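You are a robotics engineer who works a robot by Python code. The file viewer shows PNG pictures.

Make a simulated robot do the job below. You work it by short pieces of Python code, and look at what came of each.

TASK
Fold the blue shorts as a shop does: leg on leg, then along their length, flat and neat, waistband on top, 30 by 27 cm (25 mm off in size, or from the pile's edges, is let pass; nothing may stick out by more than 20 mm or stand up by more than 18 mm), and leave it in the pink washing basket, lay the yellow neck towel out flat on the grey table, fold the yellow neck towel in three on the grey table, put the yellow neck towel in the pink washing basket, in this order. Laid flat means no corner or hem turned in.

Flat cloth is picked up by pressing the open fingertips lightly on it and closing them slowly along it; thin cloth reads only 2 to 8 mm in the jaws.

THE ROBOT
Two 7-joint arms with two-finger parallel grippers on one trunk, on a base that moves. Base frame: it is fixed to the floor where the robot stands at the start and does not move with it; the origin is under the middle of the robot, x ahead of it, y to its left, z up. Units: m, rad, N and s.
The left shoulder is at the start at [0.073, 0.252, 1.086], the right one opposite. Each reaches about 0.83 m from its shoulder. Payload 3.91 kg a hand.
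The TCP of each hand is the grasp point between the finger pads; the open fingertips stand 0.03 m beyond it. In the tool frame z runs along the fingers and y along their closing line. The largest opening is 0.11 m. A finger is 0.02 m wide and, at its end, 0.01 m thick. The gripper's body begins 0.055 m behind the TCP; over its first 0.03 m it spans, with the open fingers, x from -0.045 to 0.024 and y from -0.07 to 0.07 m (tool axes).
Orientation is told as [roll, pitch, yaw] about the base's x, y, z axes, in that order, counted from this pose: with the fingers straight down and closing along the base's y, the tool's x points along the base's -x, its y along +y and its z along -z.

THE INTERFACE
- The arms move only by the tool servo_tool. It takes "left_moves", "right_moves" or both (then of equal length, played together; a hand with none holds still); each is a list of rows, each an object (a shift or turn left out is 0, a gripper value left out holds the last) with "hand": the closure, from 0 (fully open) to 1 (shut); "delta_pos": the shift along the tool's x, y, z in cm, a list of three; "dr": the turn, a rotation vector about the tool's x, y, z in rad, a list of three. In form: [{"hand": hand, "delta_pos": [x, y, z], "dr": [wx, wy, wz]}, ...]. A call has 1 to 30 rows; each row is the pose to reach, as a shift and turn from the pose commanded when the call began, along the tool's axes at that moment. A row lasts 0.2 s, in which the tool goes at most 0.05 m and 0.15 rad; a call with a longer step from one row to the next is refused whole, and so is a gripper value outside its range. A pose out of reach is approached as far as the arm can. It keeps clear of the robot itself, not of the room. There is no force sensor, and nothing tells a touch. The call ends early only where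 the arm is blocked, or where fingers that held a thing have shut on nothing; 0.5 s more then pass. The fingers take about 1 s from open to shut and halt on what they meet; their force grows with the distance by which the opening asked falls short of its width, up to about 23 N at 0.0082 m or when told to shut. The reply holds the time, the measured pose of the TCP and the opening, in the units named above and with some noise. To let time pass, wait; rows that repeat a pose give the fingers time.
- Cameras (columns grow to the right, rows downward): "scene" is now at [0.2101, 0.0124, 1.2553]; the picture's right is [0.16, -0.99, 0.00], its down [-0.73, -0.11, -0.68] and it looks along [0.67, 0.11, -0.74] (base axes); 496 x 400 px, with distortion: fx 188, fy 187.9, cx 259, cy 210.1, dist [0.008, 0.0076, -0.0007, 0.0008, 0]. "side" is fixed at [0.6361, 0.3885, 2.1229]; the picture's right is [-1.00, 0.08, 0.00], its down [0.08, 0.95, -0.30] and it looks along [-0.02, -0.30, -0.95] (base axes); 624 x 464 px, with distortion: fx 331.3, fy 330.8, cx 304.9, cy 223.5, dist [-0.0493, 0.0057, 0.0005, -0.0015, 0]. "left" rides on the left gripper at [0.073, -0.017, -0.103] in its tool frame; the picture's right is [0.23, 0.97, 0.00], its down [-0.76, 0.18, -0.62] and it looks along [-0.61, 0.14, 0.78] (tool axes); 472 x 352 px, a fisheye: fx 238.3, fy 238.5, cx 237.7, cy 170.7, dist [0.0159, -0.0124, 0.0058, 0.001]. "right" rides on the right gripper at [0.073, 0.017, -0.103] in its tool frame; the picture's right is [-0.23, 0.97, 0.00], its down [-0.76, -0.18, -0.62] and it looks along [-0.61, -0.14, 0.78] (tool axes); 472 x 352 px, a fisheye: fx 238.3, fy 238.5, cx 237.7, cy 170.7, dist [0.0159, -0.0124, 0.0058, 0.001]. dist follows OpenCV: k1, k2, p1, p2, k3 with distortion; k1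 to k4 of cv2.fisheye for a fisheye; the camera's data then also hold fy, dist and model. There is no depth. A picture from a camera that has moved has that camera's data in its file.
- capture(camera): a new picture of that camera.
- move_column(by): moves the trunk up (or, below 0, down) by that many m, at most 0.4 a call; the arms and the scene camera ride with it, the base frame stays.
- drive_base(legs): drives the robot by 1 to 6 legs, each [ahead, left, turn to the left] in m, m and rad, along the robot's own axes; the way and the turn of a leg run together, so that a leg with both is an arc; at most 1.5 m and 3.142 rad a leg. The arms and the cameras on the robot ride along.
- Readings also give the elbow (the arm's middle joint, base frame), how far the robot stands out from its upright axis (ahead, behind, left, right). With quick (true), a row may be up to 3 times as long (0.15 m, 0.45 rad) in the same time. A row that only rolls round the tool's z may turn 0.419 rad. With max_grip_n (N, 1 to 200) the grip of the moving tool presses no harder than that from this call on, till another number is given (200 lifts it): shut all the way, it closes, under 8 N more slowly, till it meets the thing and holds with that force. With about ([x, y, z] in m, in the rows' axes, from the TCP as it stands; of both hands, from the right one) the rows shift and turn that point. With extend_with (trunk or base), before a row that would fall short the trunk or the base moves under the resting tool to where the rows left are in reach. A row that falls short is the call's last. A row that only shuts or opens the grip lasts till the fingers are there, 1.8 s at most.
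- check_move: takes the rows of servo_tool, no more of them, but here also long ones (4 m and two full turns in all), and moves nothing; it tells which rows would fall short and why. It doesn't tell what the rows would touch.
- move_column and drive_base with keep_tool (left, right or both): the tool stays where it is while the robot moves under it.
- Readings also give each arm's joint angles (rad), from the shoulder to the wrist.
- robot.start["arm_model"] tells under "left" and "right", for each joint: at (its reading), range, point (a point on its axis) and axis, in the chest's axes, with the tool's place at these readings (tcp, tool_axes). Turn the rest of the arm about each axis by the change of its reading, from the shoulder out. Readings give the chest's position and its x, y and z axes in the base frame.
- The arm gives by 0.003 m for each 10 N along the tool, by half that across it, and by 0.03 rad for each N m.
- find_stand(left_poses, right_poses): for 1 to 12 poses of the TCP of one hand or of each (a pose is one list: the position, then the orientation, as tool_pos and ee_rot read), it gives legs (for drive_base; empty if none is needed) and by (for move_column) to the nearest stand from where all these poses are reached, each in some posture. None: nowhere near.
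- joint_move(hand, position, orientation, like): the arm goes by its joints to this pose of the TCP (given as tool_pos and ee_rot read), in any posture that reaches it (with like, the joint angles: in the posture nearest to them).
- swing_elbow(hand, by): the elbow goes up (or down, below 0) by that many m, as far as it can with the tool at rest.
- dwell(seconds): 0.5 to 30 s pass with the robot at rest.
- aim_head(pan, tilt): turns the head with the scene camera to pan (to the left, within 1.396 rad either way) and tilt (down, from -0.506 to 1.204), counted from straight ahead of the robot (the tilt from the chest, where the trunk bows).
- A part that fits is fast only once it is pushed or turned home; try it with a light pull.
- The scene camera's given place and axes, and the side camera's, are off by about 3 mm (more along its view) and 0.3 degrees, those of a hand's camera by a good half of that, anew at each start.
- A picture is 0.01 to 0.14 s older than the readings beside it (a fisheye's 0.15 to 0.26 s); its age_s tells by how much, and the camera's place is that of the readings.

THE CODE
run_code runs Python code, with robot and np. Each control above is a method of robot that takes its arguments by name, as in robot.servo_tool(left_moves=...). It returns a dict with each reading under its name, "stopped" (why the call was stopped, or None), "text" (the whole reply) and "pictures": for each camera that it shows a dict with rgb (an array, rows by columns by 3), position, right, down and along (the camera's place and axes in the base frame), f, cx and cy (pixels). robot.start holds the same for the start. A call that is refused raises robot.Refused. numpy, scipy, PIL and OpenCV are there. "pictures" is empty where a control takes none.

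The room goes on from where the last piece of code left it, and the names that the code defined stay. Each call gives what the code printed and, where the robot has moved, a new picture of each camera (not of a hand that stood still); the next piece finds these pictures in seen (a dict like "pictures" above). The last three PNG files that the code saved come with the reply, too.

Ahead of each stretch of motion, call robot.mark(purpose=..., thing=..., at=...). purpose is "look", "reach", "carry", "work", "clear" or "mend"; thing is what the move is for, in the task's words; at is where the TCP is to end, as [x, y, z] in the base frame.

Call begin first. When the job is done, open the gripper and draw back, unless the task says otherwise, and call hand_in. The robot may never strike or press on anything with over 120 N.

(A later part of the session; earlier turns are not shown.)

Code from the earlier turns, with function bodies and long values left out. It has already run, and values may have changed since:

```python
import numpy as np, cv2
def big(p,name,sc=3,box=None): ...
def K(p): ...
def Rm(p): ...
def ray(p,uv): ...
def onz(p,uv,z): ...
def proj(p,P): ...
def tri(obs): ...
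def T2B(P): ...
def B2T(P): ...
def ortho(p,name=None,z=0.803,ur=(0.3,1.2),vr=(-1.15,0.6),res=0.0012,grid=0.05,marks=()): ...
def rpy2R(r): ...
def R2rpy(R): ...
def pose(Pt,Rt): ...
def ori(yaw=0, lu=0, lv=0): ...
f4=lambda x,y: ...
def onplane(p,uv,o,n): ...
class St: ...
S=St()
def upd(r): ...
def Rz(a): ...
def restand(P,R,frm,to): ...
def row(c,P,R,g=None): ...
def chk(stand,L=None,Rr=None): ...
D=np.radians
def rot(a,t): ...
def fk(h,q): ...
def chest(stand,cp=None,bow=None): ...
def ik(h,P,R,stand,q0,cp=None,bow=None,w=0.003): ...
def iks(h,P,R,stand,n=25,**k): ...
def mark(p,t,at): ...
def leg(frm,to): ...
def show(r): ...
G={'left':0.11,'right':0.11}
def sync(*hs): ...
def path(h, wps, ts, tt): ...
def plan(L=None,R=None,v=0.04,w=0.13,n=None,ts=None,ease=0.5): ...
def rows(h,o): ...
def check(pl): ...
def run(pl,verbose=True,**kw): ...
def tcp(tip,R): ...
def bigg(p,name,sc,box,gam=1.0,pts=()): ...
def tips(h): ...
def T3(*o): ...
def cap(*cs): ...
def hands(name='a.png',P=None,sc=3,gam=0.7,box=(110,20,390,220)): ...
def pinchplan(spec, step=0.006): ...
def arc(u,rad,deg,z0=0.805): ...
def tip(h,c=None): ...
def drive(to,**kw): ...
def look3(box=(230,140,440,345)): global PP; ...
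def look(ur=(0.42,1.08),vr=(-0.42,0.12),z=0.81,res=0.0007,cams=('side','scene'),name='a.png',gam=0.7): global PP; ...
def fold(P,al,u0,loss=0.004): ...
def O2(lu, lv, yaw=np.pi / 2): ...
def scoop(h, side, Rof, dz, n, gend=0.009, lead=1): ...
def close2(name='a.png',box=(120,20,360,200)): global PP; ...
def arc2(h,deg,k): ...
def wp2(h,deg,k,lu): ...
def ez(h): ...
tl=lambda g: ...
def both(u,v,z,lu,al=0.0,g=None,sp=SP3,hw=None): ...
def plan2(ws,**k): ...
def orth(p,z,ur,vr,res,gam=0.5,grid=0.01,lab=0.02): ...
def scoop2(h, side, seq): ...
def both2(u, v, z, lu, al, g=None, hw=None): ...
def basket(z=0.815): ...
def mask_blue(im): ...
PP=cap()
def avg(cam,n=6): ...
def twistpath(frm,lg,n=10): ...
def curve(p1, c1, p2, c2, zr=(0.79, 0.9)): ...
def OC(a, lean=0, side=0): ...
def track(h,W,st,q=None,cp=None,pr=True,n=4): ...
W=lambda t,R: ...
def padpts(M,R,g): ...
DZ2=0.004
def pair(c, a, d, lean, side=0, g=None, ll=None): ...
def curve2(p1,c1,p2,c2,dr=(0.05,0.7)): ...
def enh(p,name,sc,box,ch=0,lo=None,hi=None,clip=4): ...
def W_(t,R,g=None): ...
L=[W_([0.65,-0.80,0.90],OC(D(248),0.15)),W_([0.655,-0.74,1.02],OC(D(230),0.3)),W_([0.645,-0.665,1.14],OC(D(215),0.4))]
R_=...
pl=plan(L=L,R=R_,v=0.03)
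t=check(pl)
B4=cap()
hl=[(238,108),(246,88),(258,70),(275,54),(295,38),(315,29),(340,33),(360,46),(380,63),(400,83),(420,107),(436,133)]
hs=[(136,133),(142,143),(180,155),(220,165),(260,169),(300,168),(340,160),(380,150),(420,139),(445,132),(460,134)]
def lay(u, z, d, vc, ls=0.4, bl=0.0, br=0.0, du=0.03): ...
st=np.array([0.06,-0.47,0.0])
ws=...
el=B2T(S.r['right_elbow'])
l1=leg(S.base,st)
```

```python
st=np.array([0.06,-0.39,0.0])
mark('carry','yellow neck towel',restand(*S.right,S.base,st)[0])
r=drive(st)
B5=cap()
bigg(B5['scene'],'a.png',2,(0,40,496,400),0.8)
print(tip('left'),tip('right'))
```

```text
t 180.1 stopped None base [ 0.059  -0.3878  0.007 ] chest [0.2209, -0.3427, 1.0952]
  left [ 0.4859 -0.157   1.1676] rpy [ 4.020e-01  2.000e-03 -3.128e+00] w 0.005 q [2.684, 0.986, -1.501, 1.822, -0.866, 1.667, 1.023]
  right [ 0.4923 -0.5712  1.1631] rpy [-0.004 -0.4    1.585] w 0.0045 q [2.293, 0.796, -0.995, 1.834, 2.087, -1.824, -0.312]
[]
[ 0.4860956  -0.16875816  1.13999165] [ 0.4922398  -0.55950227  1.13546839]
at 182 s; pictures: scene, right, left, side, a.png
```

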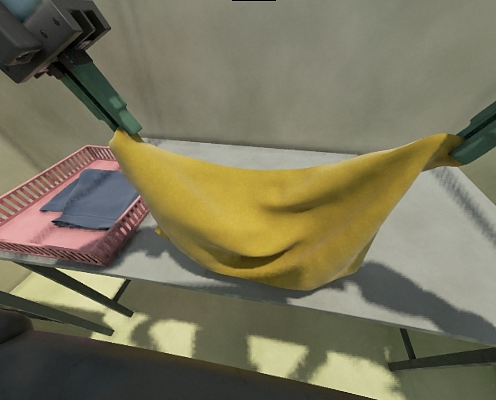

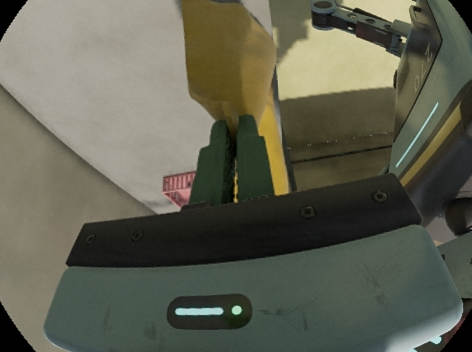

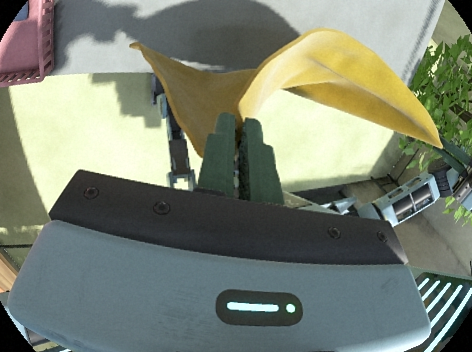

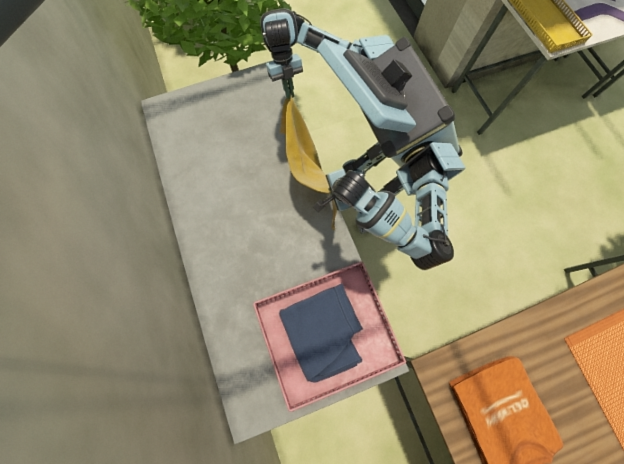

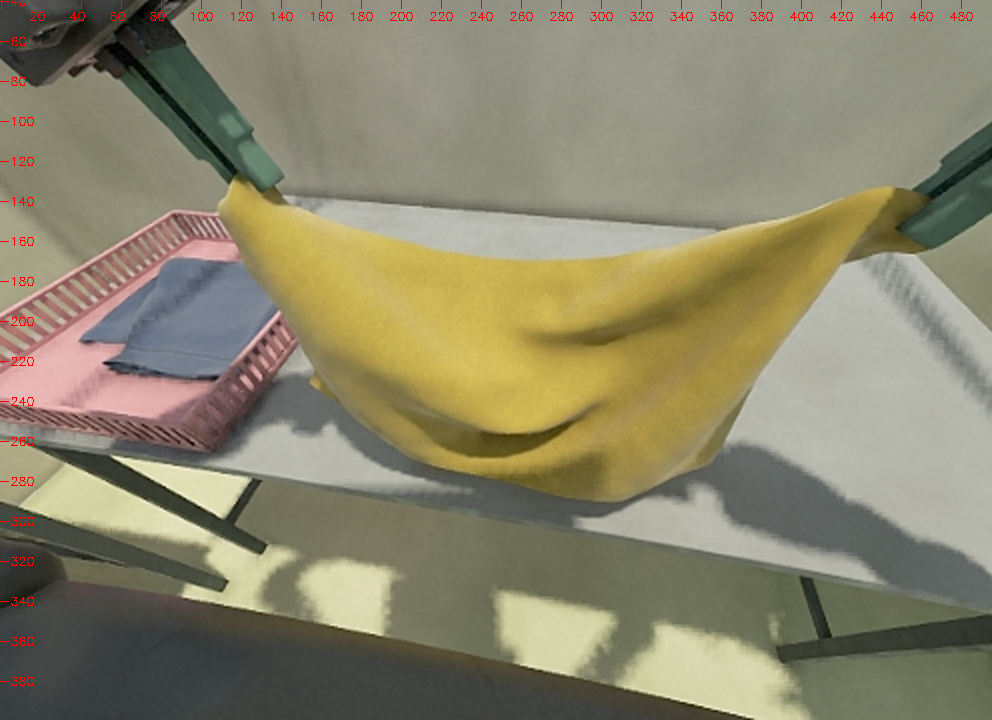

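```python
VC=-0.39
ws=[lay(0.43,1.125,0.445,VC+0.005,0.45,du=0.005),lay(0.39,1.09,0.465,VC,0.45,du=0.01)]
pl=plan2(ws,v=0.025);t=check(pl);print(t,len(pl['left']))
if 'short' not in t:
    mark('work','yellow neck towel',lay(0.715,0.81,0.475,VC)[1][0])
    run(pl);print(B2T(S.r['right_elbow']))
    B6=cap()
    hands('a.png',B6,sc=2,box=(60,0,472,230))
    bigg(B6['scene'],'b.png',2,(0,40,496,400),0.8)
    bigg(B6['side'],'c.png',5,(250,70,400,270),0.8)
```

```text
every row is in reach 6
t 184.2 rows 6 chest z 1.0949
  left [ 0.39   -0.1445  1.1204] err mm [-0.  -0.1 -0.6] rot err [ 0.    -0.003  0.002] w 0.005 q [2.611, 1.26, -1.374, 2.22, -0.803, 1.581, 1.136]
  right [ 0.3795 -0.6349  1.1133] err mm [-0.5  0.6  0.3] rot err [0.002 0.003 0.002] w 0.0045 q [2.138, 1.225, -0.827, 2.274, 2.292, -1.695, -0.295]
[ 0.2702443 -0.9472417  1.109    ]
at 186 s; pictures: scene, right, left, side, a.png, b.png, c.png
```

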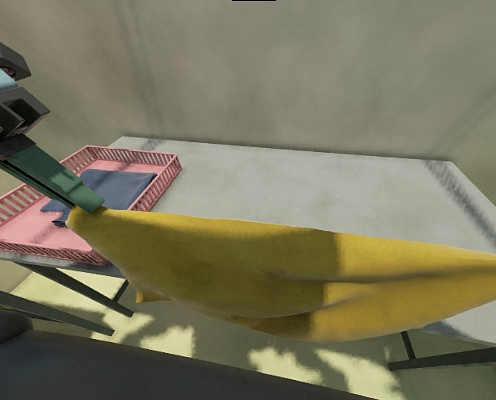

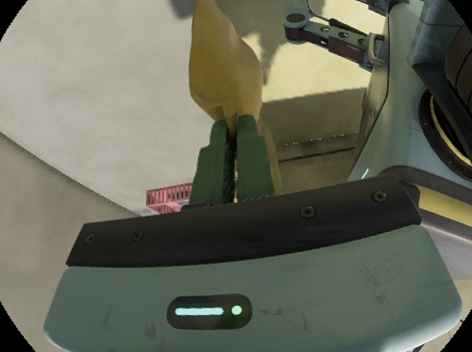

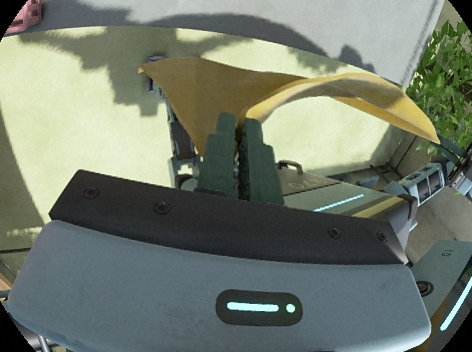

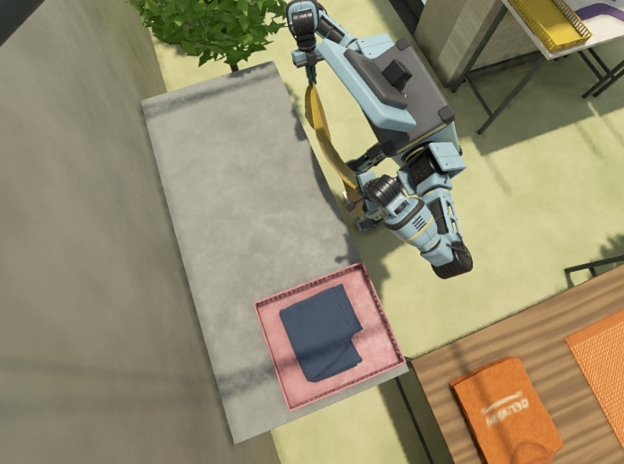

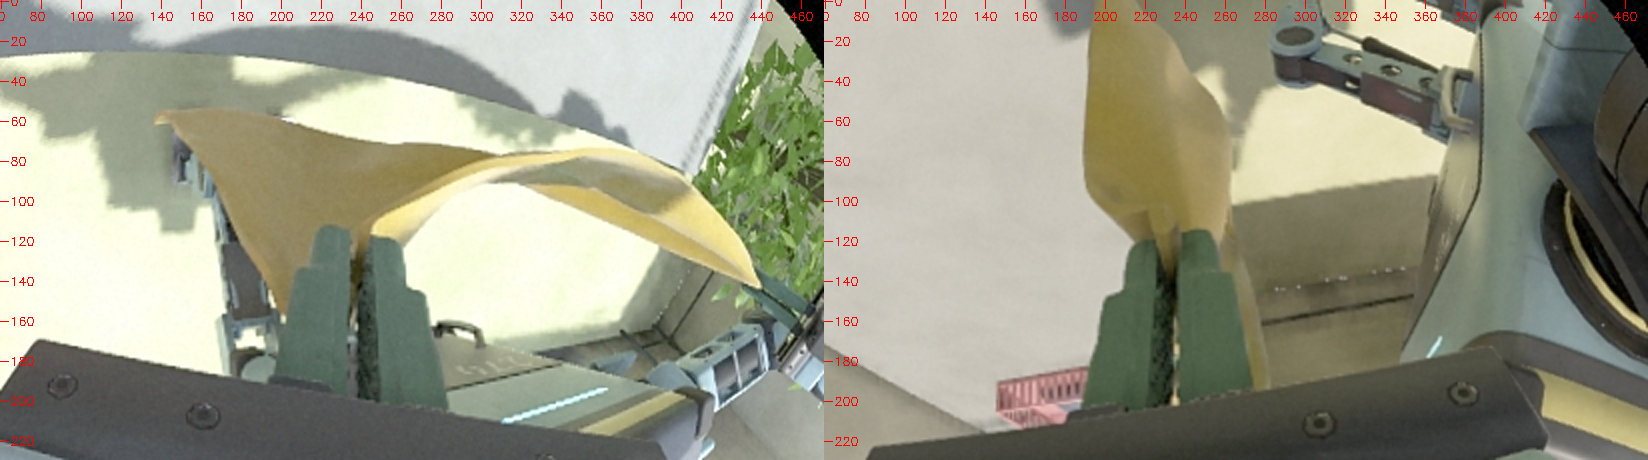

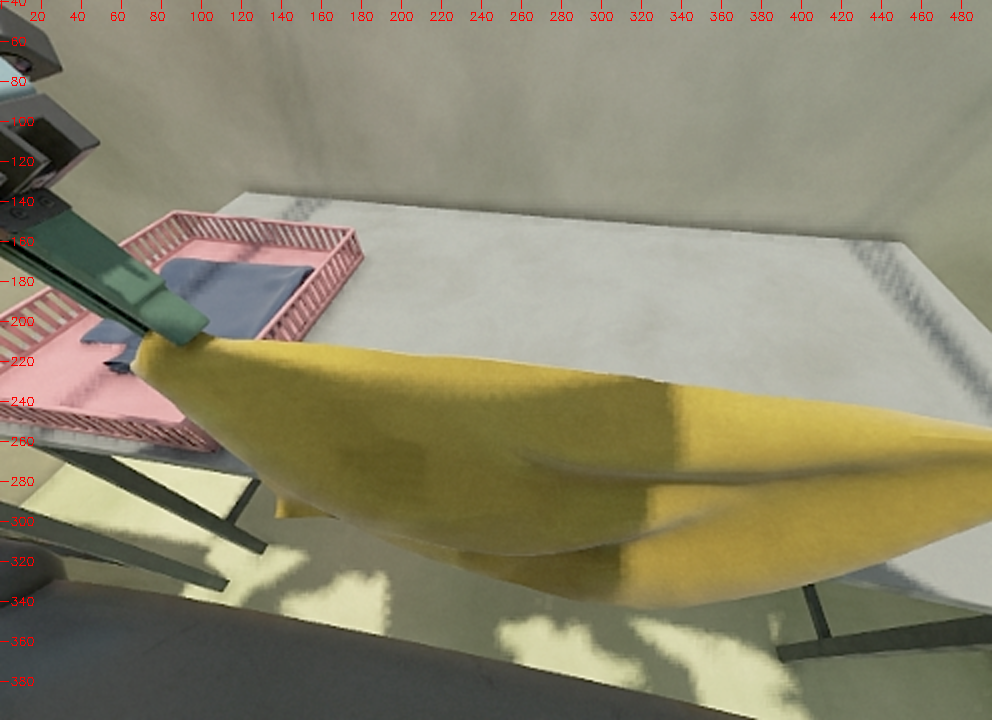

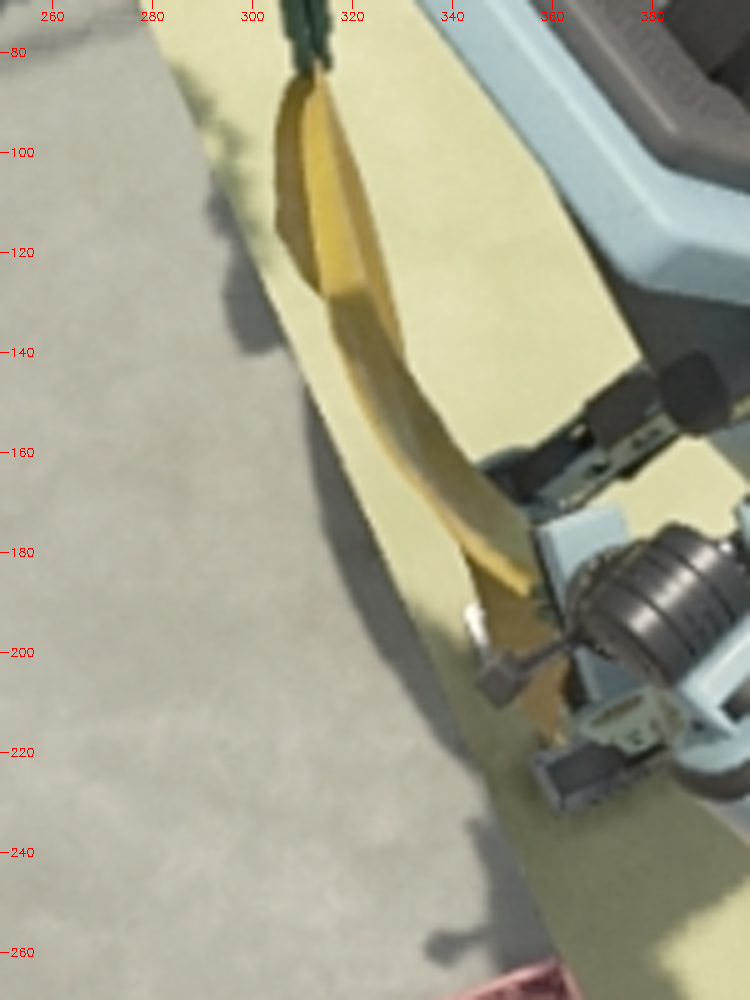

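```python
hl=[(246,110),(260,101),(280,89),(300,81),(325,77),(350,74),(372,74),(395,83),(415,101),(430,121)]
hs=[(98,207),(150,211),(200,216),(250,221),(300,226),(350,233),(400,239),(450,246),(495,252)]
o=curve2(B6['left'],hl,B6['scene'],hs,(0.1,0.65));print(tip('left'),tip('right'))
print(np.linalg.norm(o[0]-tip('left')),np.linalg.norm(o[-1]-tip('right')))
print('C',T3((B6['left'],(137,60)),(B6['scene'],(138,297))))
bigg(B6['left'],'a.png',5,(120,30,340,170),1.1)
```

```text
(246, 110) [ 0.4    -0.1664  1.0831] 0.08
   (260, 101) [ 0.4048 -0.1792  1.078 ] 0.18
   (280, 89) [ 0.4127 -0.1992  1.0707] 0.16
   (300, 81) [ 0.4193 -0.223   1.0637] 0.17
   (325, 77) [ 0.4256 -0.2578  1.0574] 0.08
   (350, 74) [ 0.4337 -0.3036  1.0496] 0.12
   (372, 74) [ 0.4411 -0.3577  1.0423] 0.13
   (395, 83) [ 0.4417 -0.4257  1.044 ] 0.12
   (415, 101) [ 0.4292 -0.4976  1.0588] 0.17
   (430, 121) [ 0.4092 -0.5588  1.083 ] 0.09
len [0.015 0.023 0.026 0.036 0.047 0.055 0.068 0.074 0.069] 0.41236761105098385
[ 0.39005272 -0.1575872   1.09338671] [ 0.37940765 -0.62182395  1.08631286]
0.016820691175623962 0.06980308858168109
C (array([ 0.3643, -0.1125,  0.8468]), [0.0052, 0.0052])
at 186 s; pictures: a.png
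```

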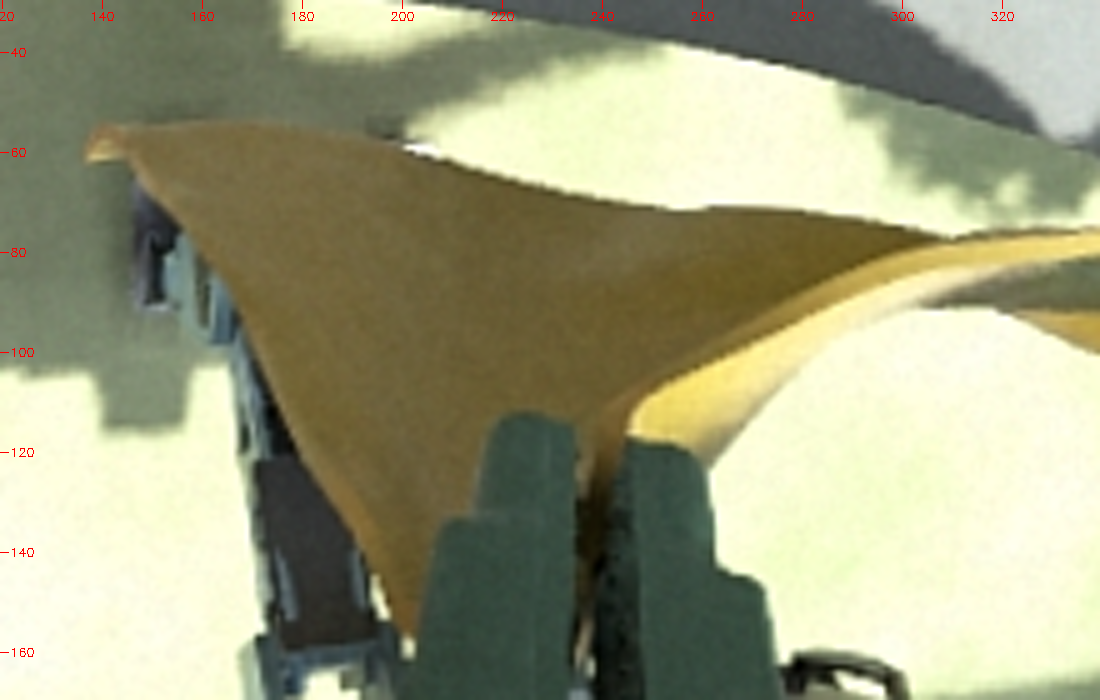

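```python
ws=[lay(0.385,1.02,0.475,VC,0.42,du=0.01),lay(0.41,0.96,0.48,VC,0.4,du=0.015),lay(0.48,0.915,0.481,VC,0.4,du=0.02),lay(0.58,0.87,0.482,VC,0.4,du=0.025),lay(0.66,0.838,0.482,VC,0.4,0.05,0.2,du=0.028),lay(0.70,0.822,0.482,VC,0.4,0.05,0.3,du=0.028)]
pl=plan2(ws,v=0.025);t=check(pl);print(t,len(pl['left']))
if 'short' not in t:
    run(pl);print(B2T(S.r['right_elbow']))
    look(ur=(0.38,0.82),vr=(-0.76,-0.04),z=0.806,res=0.0009)
    hands('b.png',PP,sc=2,box=(60,0,472,230))
```

```text
every row is in reach 20
t 190.2 rows 20 chest z 1.0951
  left [ 0.7015 -0.1371  0.8538] err mm [0.  0.2 0.2] rot err [-0.003 -0.001  0.001] w 0.005 q [2.053, 0.614, -1.66, 1.028, -1.148, 1.344, 0.328]
  right [ 0.6803 -0.6424  0.8445] err mm [0.1 0.3 0.1] rot err [ 0.003 -0.001  0.003] w 0.0046 q [1.854, 0.531, -1.244, 0.874, 1.758, -1.714, -1.162]
[ 0.4310911  -0.78448191  1.0179    ]
at 190 s; pictures: scene, right, left, side, a.png, b.png
```

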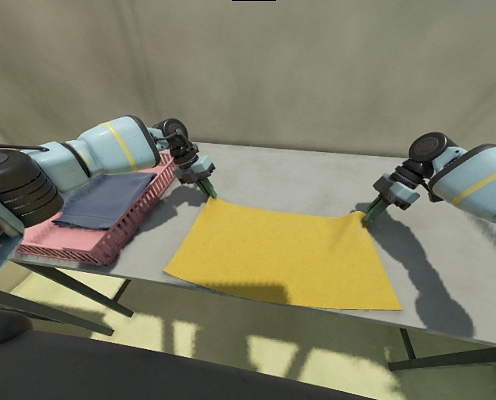

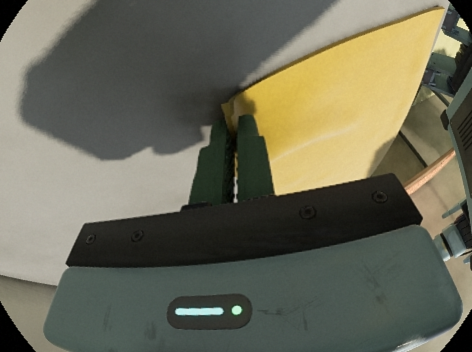

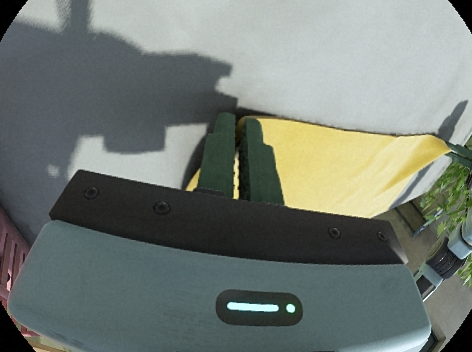

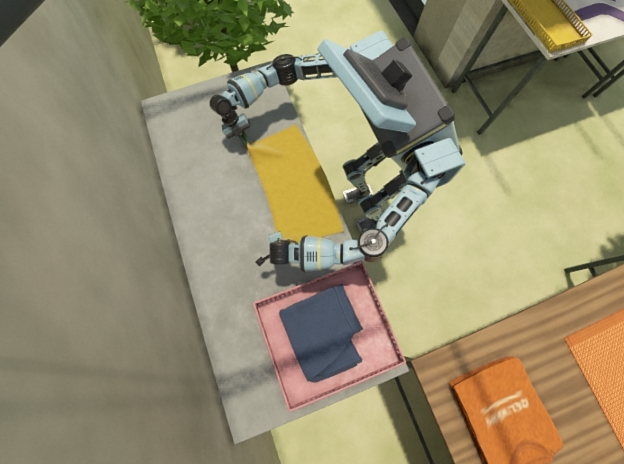

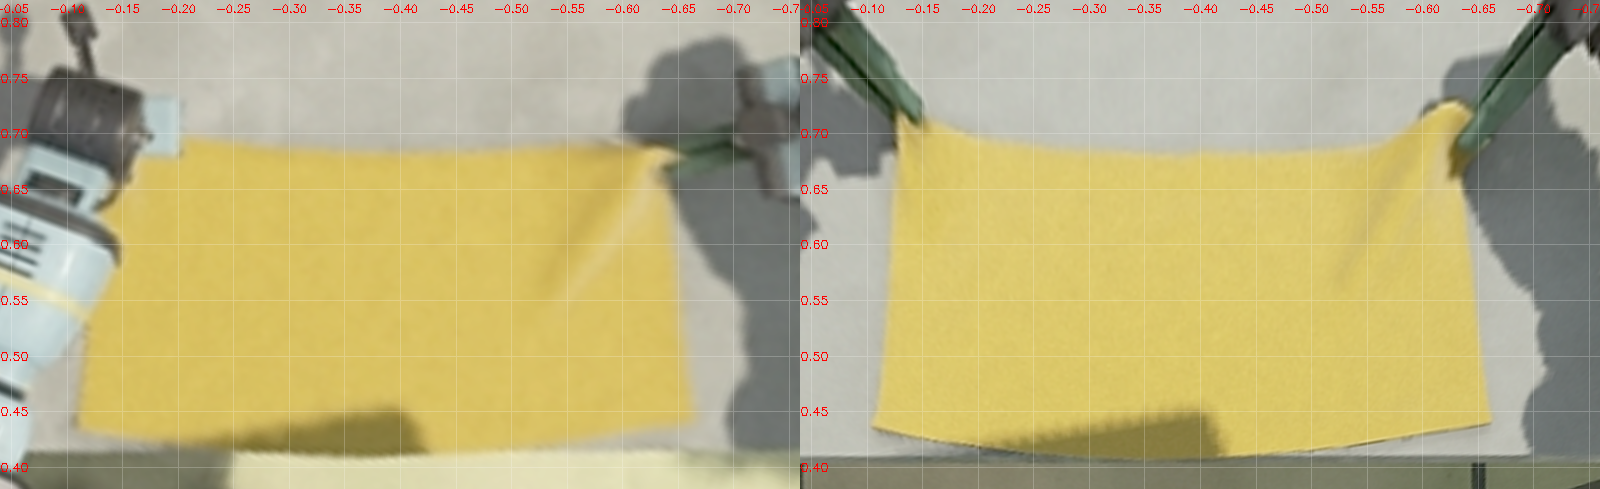

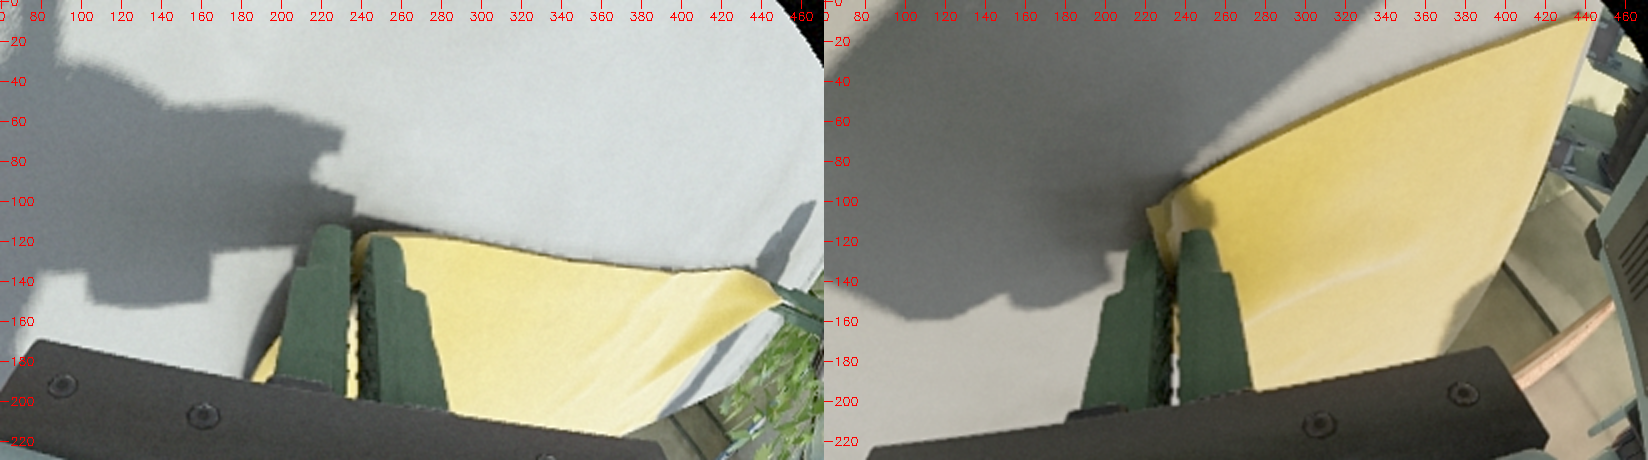

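```python
def fin(u,z,d,ls,lr,sr,br,du=0.027):
    Rl=OC(D(270),ls,0.0);Rr_=OC(D(180),br,sr)
    return W_([u,VC+d/2,z+DZ2],Rl),W_([u-du,VC-d/2,z-DZ2],Rr_)
ws=[fin(0.722,0.818,0.494,0.35,0,0.3,0.2),fin(0.742,0.808,0.501,0.3,0,0.15,0.12)]
pl=plan2(ws,v=0.01);t=check(pl);print(t,len(pl['left']))
if 'short' not in t:
    run(pl)
    look(ur=(0.38,0.82),vr=(-0.76,-0.04),z=0.804,res=0.0009)
    hands('b.png',PP,sc=3,box=(130,40,350,220))
```

```text
every row is in reach 5
t 191.8 rows 5 chest z 1.0951
  left [ 0.7418 -0.1301  0.8408] err mm [-0.2  0.5  0.1] rot err [0.002 0.002 0.002] w 0.005 q [2.047, 0.459, -1.684, 0.761, -1.215, 1.356, 0.243]
  right [ 0.7185 -0.6448  0.8333] err mm [-0.   0.2 -0.1] rot err [-0.001  0.001 -0.006] w 0.0045 q [1.913, 0.449, -1.342, 0.833, 1.529, -1.613, -1.182]
at 192 s; pictures: scene, right, left, side, a.png, b.png
```

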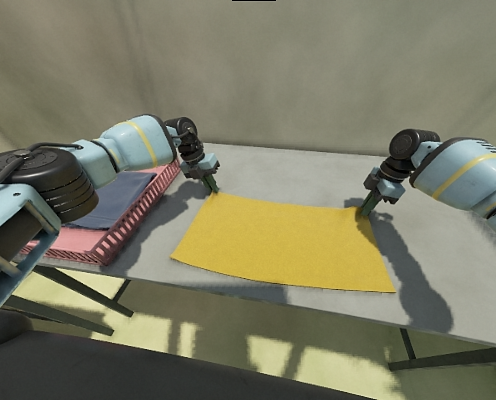

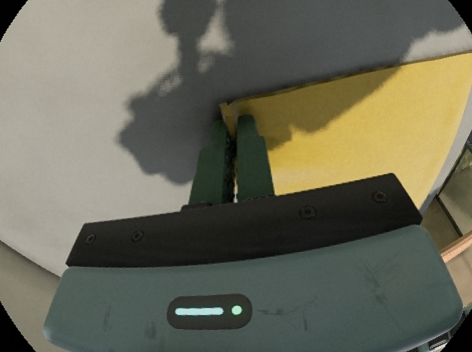

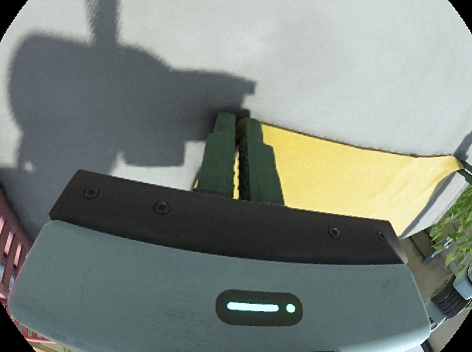

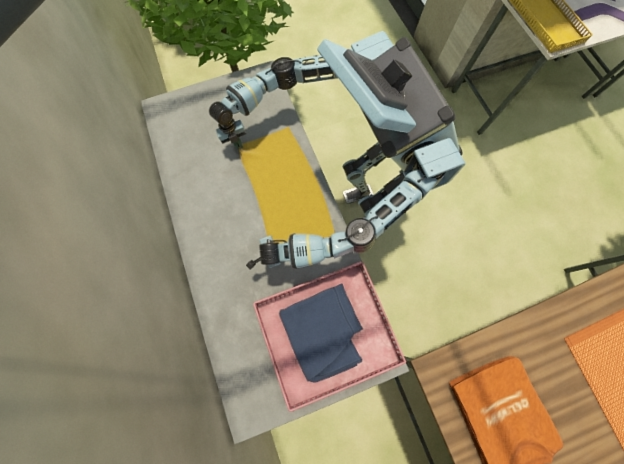

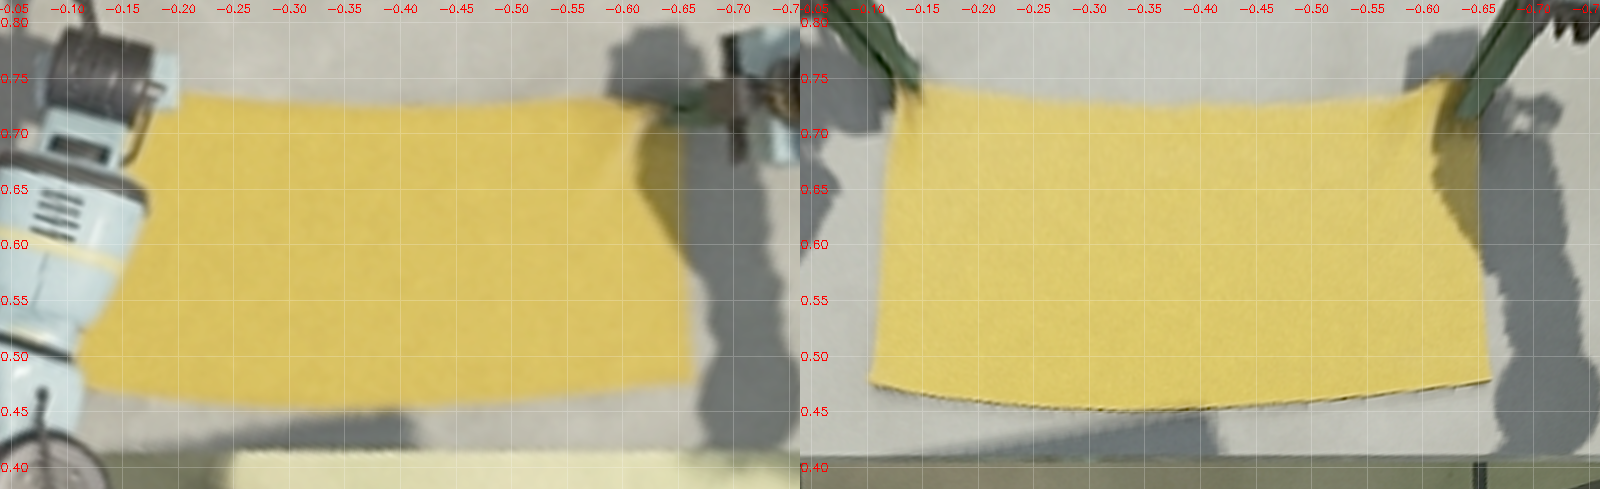

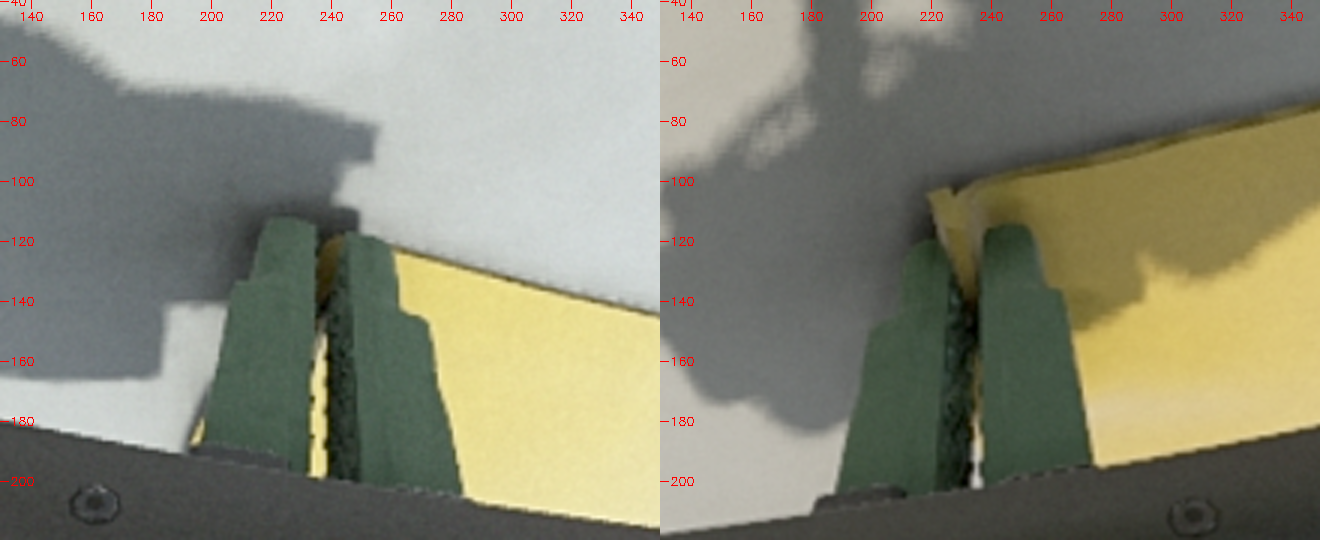

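```python
G['left']=0.005;G['right']=0.0045
gs=[0.013,0.025,0.04,0.055,0.06]
sl=[(g,g,OC(D(270),l,0)) for g,l in zip(gs,[0.24,0.16,0.10,0.07,0.06])]
sr=[(g,g,OC(D(180),l,s)) for g,l,s in zip(gs,[0.11,0.09,0.07,0.06,0.06],[0.13,0.1,0.07,0.04,0.03])]
pl={'left':scoop2('left',1,sl),'right':scoop2('right',1,sr)}
t=check(pl);print(t)
if 'short' not in t:
    mark('clear','yellow neck towel',pl['right'][-1][0])
    run(pl)
    look(ur=(0.38,0.82),vr=(-0.76,-0.04),z=0.804,res=0.0009)
    hands('b.png',PP,sc=3,box=(130,40,350,220))
```

```text
every row is in reach
t 193.1 rows 5 chest z 1.0951
  left [ 0.7419 -0.1099  0.8409] err mm [-0.1  0.2  0. ] rot err [ 0.002 -0.001  0.004] w 0.0596 q [2.103, 0.431, -1.796, 0.798, -1.36, 1.382, 0.34]
  right [ 0.7444 -0.6415  0.8327] err mm [-0.1 -0.1  0.3] rot err [0.    0.001 0.002] w 0.0603 q [1.951, 0.335, -1.393, 0.679, 1.428, -1.581, -1.23]
at 193 s; pictures: scene, right, left, side, a.png, b.png
```

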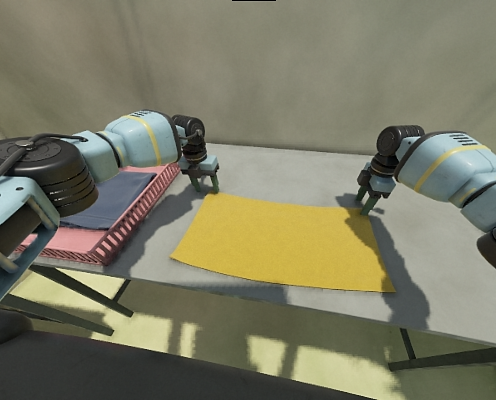

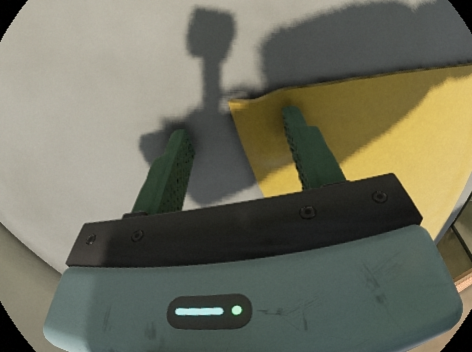

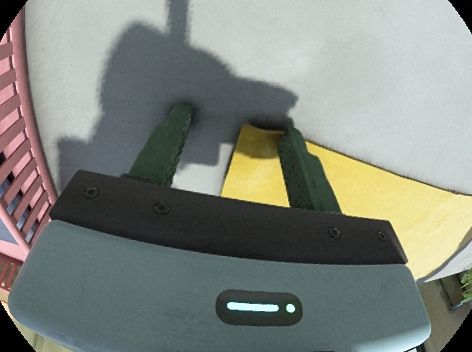

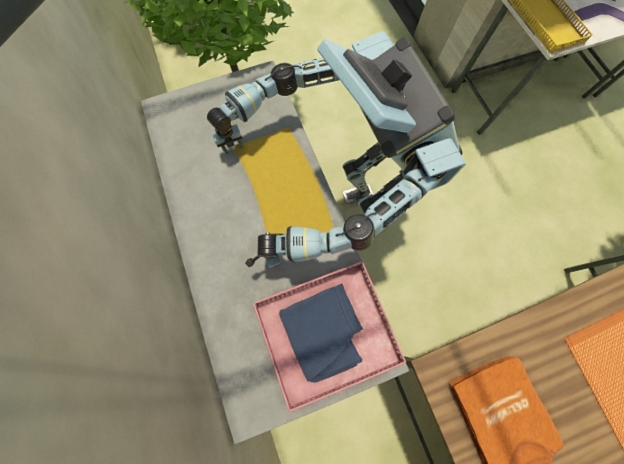

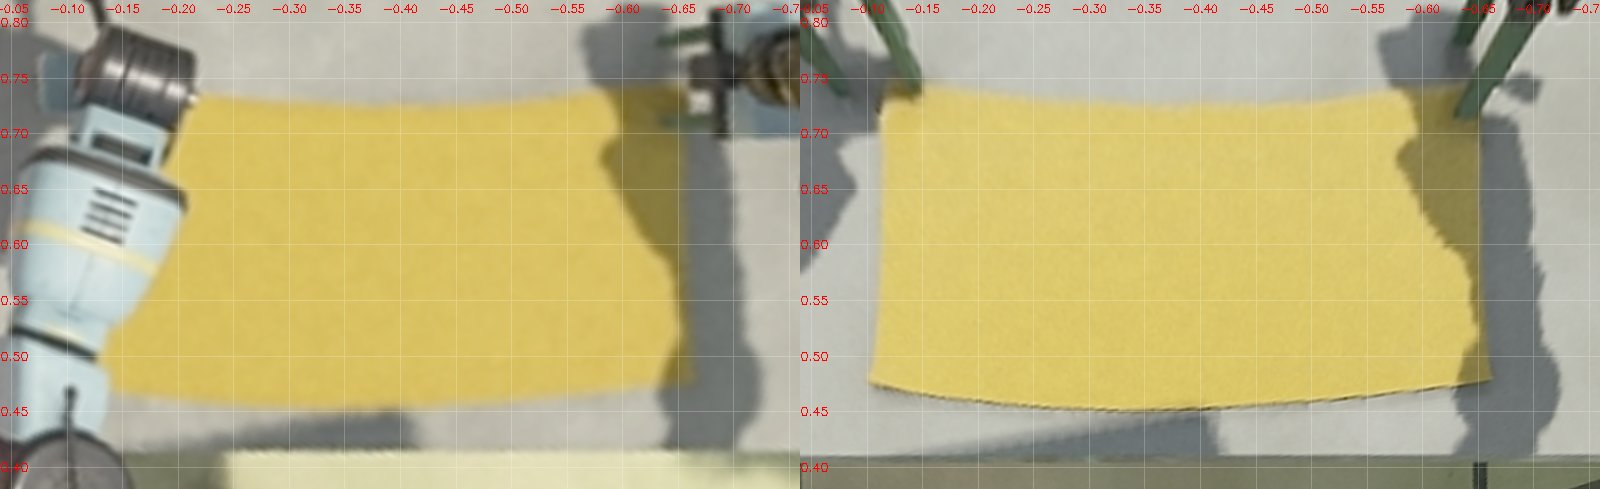

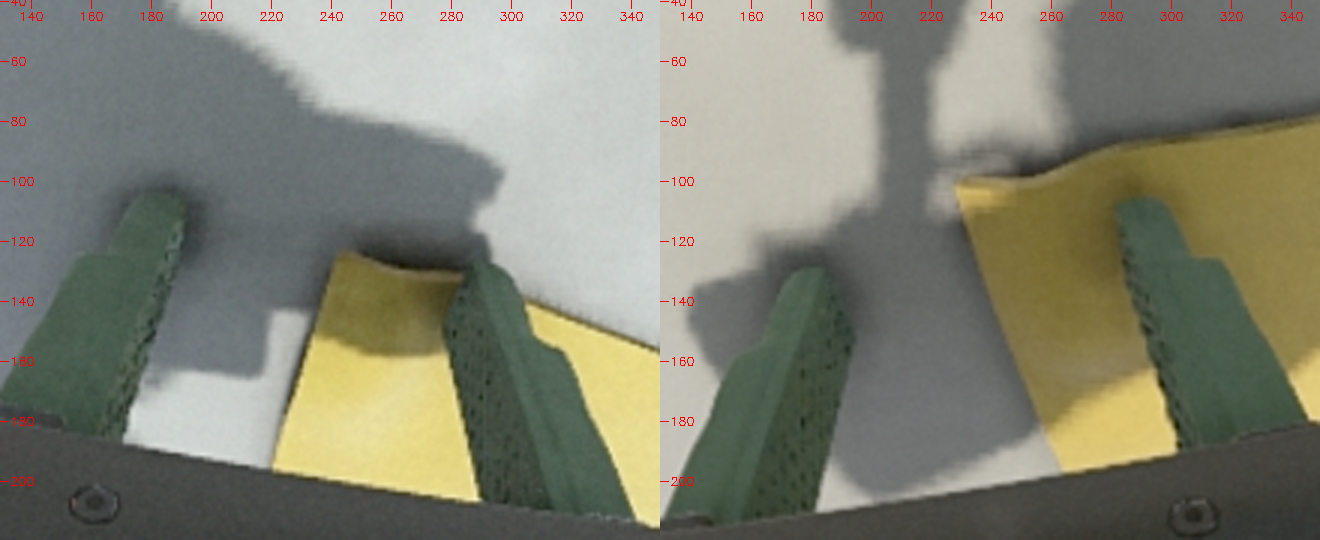

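```python
def fp(v,z,lean,uf=0.717,un=0.497,g=None,sf=0.0,sn=0.0,dv=0.0):
    # left hand at the far corner, right at the near one, jaws closing along v; lean>0 points the fingers toward +v; sf, sn point them away from the robot
    Rl=OC(D(270),-lean,-sf);Rr_=OC(D(90),lean,sn)
    return W_([uf,v+dv,z+DZ2],Rl,g),W_([un,v-dv-0.004,z-DZ2],Rr_,g)
import itertools
for bu in(0.10,0.13,0.16):
  for x0 in(0.15,0.19,0.23):
    st=np.array([bu,-0.147-x0,0]);
    ws=[fp(-0.30,0.90,0,sf=0.1),fp(-0.13,0.83,0,sf=0.1),fp(-0.13,0.80,0,sf=0.1),fp(-0.2,0.89,0,sf=0.15),fp(-0.3,0.92,0.1,sf=0.2),fp(-0.39,0.86,0.3,sf=0.2),fp(-0.425,0.81,0.35,sf=0.2)]
    print(bu,x0,chk(st,[w[0][:2] for w in ws],[w[1][:2] for w in ws])[:330].replace('\n',' | '))
```

```text
0.1 0.15 left hand would fall short: row 6, 7 (row 6: the arm would meet the robot's body; short by 0.047 m and 0.087 rad; no clear posture reaches the last pose from here; it does with the base 0.071 m ahead and -0.071 to the left; it does with the tool turned by [-0.262, -0.419, -0.192] rad about the base axes; with extend_with the rob
0.1 0.19 left hand would fall short: row 7 (row 7: the arm would meet the robot's body; short by 0.063 m and 0.035 rad; no clear posture reaches the last pose from here; it does with the base 0.1 m ahead and 0.0 to the left; it does with the tool turned by [0.14, -0.471, -0.175] rad about the base axes; with extend_with the robot looks f
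0.1 0.23 left hand would fall short: row 7 (row 7: the arm would meet the robot's body; short by 0.011 m and 0.0 rad; no clear posture reaches the last pose from here; it does with the base 0.1 m ahead and 0.0 to the left; it does with the tool turned by [0.07, -0.244, -0.087] rad about the base axes; with extend_with the robot looks for
0.13 0.15 left hand would fall short: row 6, 7 (row 6: the arm would meet the robot's body; short by 0.019 m and 0.035 rad; no clear posture reaches the last pose from here; it does with the base 0.0 m ahead and -0.1 to the left; it does with the tool turned by [-0.262, -0.419, -0.192] rad about the base axes; with extend_with the robot l
0.13 0.19 left hand would fall short: row 7 (row 7: the arm would meet the robot's body; short by 0.031 m and 0.017 rad; no clear posture reaches the last pose from here; it does with the base 0.1 m ahead and 0.0 to the left; it does with the tool turned by [0.07, -0.244, -0.087] rad about the base axes; with extend_with the robot looks f
0.13 0.23 right hand would fall short: row 2, 3, 4 (row 2: the arm would meet the robot's body; short by 0.081 m and 0.0 rad; another posture of the arm reaches the last pose; with extend_with the robot looks for a place from which the rows are in reach)
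0.16 0.15 left hand would fall short: row 6, 7 (row 6: the arm would meet the robot's body; short by 0.01 m and 0.017 rad; no clear posture reaches the last pose from here; it does with the base 0.0 m ahead and -0.1 to the left; it does with the tool turned by [-0.122, -0.209, -0.105] rad about the base axes; with extend_with the robot lo
0.16 0.19 left hand would fall short: row 7 (row 7: the arm would meet the robot's body; short by 0.011 m and 0.0 rad; no clear posture reaches the last pose from here; it does with the base 0.1 m ahead and 0.0 to the left; it does with the tool turned by [0.07, -0.244, -0.087] rad about the base axes; with extend_with the robot looks for
0.16 0.23 right hand would fall short: row 2, 3, 4 (row 2: the arm would meet the robot's body; short by 0.083 m and 0.0 rad; another posture of the arm reaches the last pose; with extend_with the robot looks for a place from which the rows are in reach)
at 193 s; pictures: scene, side
```

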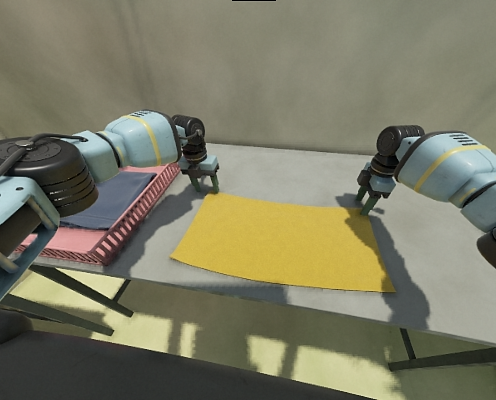

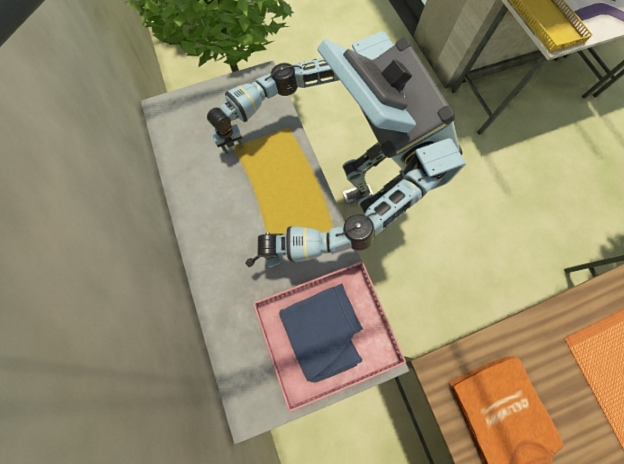

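```python
import re
def brief(t):
    if 'short' not in t: return 'ok'
    return ' | '.join(m[0]+' '+m[1]+' '+m[2] for m in re.findall(r'(left|right) hand would fall short: row ([\d, ]+).*?short by ([\d.]+)',t))
def f1(le=0.25,sf=0.15,sn=0.0):
    return [fp(-0.30,0.90,0,sf=0.1),fp(-0.128,0.83,0,sf=0.05,sn=sn),fp(-0.128,0.80,0,sf=0.05,sn=sn),fp(-0.147,0.80,0,sf=0.05,sn=sn),fp(-0.2,0.89,0,sf=0.1,sn=sn),fp(-0.3,0.92,0.1,sf=sf),fp(-0.39,0.86,le,sf=sf),fp(-0.43,0.81,le,sf=sf),fp(-0.455,0.81,0.05,sf=sf),fp(-0.455,0.87,0.05,sf=sf)]
for hd in(0,-10,10):
  for bu in(0.12,0.15,0.18):
    for x0 in(0.17,0.20,0.23):
        st=np.array([bu,-0.147-x0-0.45*np.tan(D(hd)),D(hd)]);ws=f1()
        print(hd,bu,x0,st.round(2),brief(chk(st,[w[0][:2] for w in ws],[w[1][:2] for w in ws])))
```

```text
0 0.12 0.17 [ 0.12 -0.32  0.  ] left 7, 8, 9, 10  0.019 | right 2, 3  0.012
0 0.12 0.2 [ 0.12 -0.35  0.  ] left 8, 9  0.021 | right 2, 3, 4, 5  0.047
0 0.12 0.23 [ 0.12 -0.38  0.  ] right 2, 3, 4, 5  0.081
0 0.15 0.17 [ 0.15 -0.32  0.  ] left 8, 9, 10  0.043 | right 2, 3  0.016
0 0.15 0.2 [ 0.15 -0.35  0.  ] right 2, 3, 4, 5  0.051
0 0.15 0.23 [ 0.15 -0.38  0.  ] right 2, 3, 4, 5  0.084
0 0.18 0.17 [ 0.18 -0.32  0.  ] left 8  0.011 | right 2, 3  0.022
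0 0.18 0.2 [ 0.18 -0.35  0.  ] right 2, 3, 4, 5  0.057
0 0.18 0.23 [ 0.18 -0.38  0.  ] right 2, 3, 4, 5  0.09
-10 0.12 0.17 [ 0.12 -0.24 -0.17] left 7, 8, 9, 10  0.012
-10 0.12 0.2 [ 0.12 -0.27 -0.17] left 8, 9  0.022 | right 2, 3, 4  0.032
-10 0.12 0.23 [ 0.12 -0.3  -0.17] right 2, 3, 4, 5  0.067
-10 0.15 0.17 [ 0.15 -0.24 -0.17] left 8, 9, 10  0.043
-10 0.15 0.2 [ 0.15 -0.27 -0.17] right 2, 3, 4  0.032
-10 0.15 0.23 [ 0.15 -0.3  -0.17] right 2, 3, 4, 5  0.065
-10 0.18 0.17 [ 0.18 -0.24 -0.17] left 8, 9  0.022
-10 0.18 0.2 [ 0.18 -0.27 -0.17] right 2, 3, 4  0.033
-10 0.18 0.23 [ 0.18 -0.3  -0.17] right 2, 3, 4, 5  0.068
10 0.12 0.17 [ 0.12 -0.4   0.17] left 7, 8, 9, 10  0.013 | right 2, 3, 4  0.028
10 0.12 0.2 [ 0.12 -0.43  0.17] left 8, 9, 10  0.032 | right 2, 3, 4, 5  0.061
10 0.12 0.23 [ 0.12 -0.46  0.17] right 2, 3, 4, 5  0.093
10 0.15 0.17 [ 0.15 -0.4   0.17] left 8, 9, 10  0.041 | right 2, 3, 4  0.032
10 0.15 0.2 [ 0.15 -0.43  0.17] right 2, 3, 4, 5  0.065
10 0.15 0.23 [ 0.15 -0.46  0.17] right 2, 3, 4, 5  0.1
10 0.18 0.17 [ 0.18 -0.4   0.17] left 8  0.011 | right 2, 3, 4  0.039
10 0.18 0.2 [ 0.18 -0.43  0.17] right 2, 3, 4, 5  0.074
10 0.18 0.23 [ 0.18 -0.46  0.17] right 2, 3, 4, 5  0.107
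at 193 s; pictures: scene, side
```

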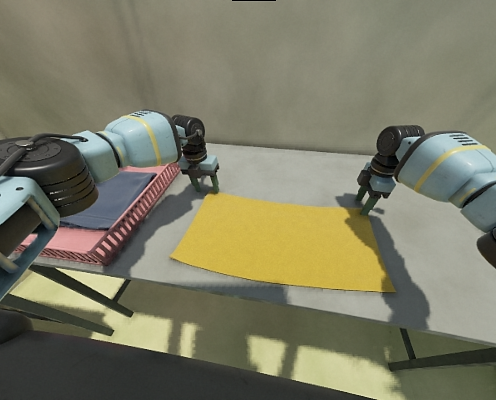

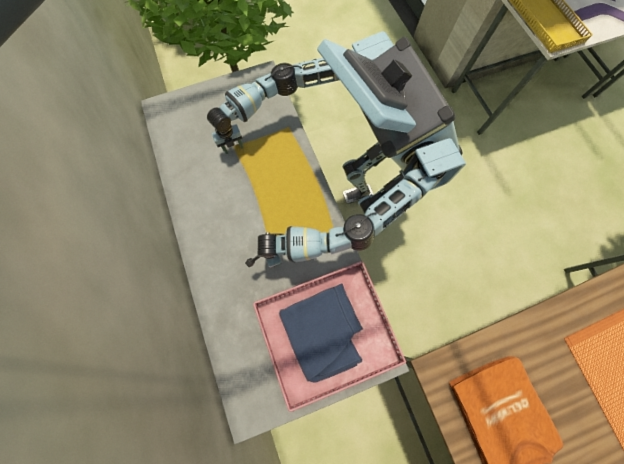

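```python
for hd in(-20,-30,-40):
  for bu in(0.15,0.2,0.25):
    out=[]
    for x0 in(0.10,0.13,0.16,0.19,0.22):
        st=np.array([bu,-0.147-x0-(0.6-bu)*np.tan(D(hd))*0.9,D(hd)]);ws=f1()
        out.append('%.2f: %s'%(st[1],brief(chk(st,[w[0][:2] for w in ws],[w[1][:2] for w in ws]))))
    print(hd,bu,' || '.join(out))
```

```text
-20 0.15 -0.10: left 7, 8, 9, 10  0.059 || -0.13: left 7, 8, 9, 10  0.03 || -0.16: left 8, 9, 10  0.064 || -0.19: left 8  0.016 | right 2  0.01 || -0.22: right 2, 3, 4  0.045
-20 0.2 -0.12: left 7, 8, 9, 10  0.033 || -0.15: left 8, 9, 10  0.043 || -0.18: ok || -0.21: right 2, 3  0.028 || -0.24: right 2, 3, 4, 5  0.062
-20 0.25 -0.13: left 8, 9, 10  0.054 || -0.16: right 5, 6  0.028 || -0.19: right 2, 3, 5, 6  0.091 || -0.22: right 2, 3, 4, 5, 6  0.182 || -0.25: right 1, 2, 3, 4, 5, 6  0.014
-30 0.15 -0.01: left 7, 8, 9, 10  0.072 || -0.04: left 7, 8, 9, 10  0.042 || -0.07: left 7, 8, 9, 10  0.014 || -0.10: left 8, 9, 10  0.04 || -0.13: right 2, 3  0.012
-30 0.2 -0.04: left 7, 8, 9, 10  0.033 || -0.07: left 7, 8, 9, 10  0.005 || -0.10: left 8  0.02 || -0.13: ok || -0.16: right 2, 3  0.033
-30 0.25 -0.07: left 8, 9, 10  0.054 || -0.10: ok || -0.13: right 2, 5  0.007 || -0.16: right 2, 3, 5, 6  0.071 || -0.19: right 2, 3, 4, 5, 6  0.133
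-40 0.15 0.09: left 7, 8, 9, 10  0.112 || 0.06: left 7, 8, 9, 10  0.084 || 0.03: left 7, 8, 9, 10  0.056 || 0.00: left 7, 8, 9, 10  0.028 || -0.03: left 8, 9, 10  0.063
-40 0.2 0.06: left 7, 8, 9, 10  0.058 || 0.03: left 7, 8, 9, 10  0.03 || -0.00: left 8, 9, 10  0.064 || -0.03: left 8, 9  0.019 || -0.06: ok
-40 0.25 0.02: left 7, 8, 9, 10  0.012 || -0.01: left 8, 9, 10  0.038 || -0.04: ok || -0.07: ok || -0.10: right 2  0.02
at 193 s; pictures: scene, side
```

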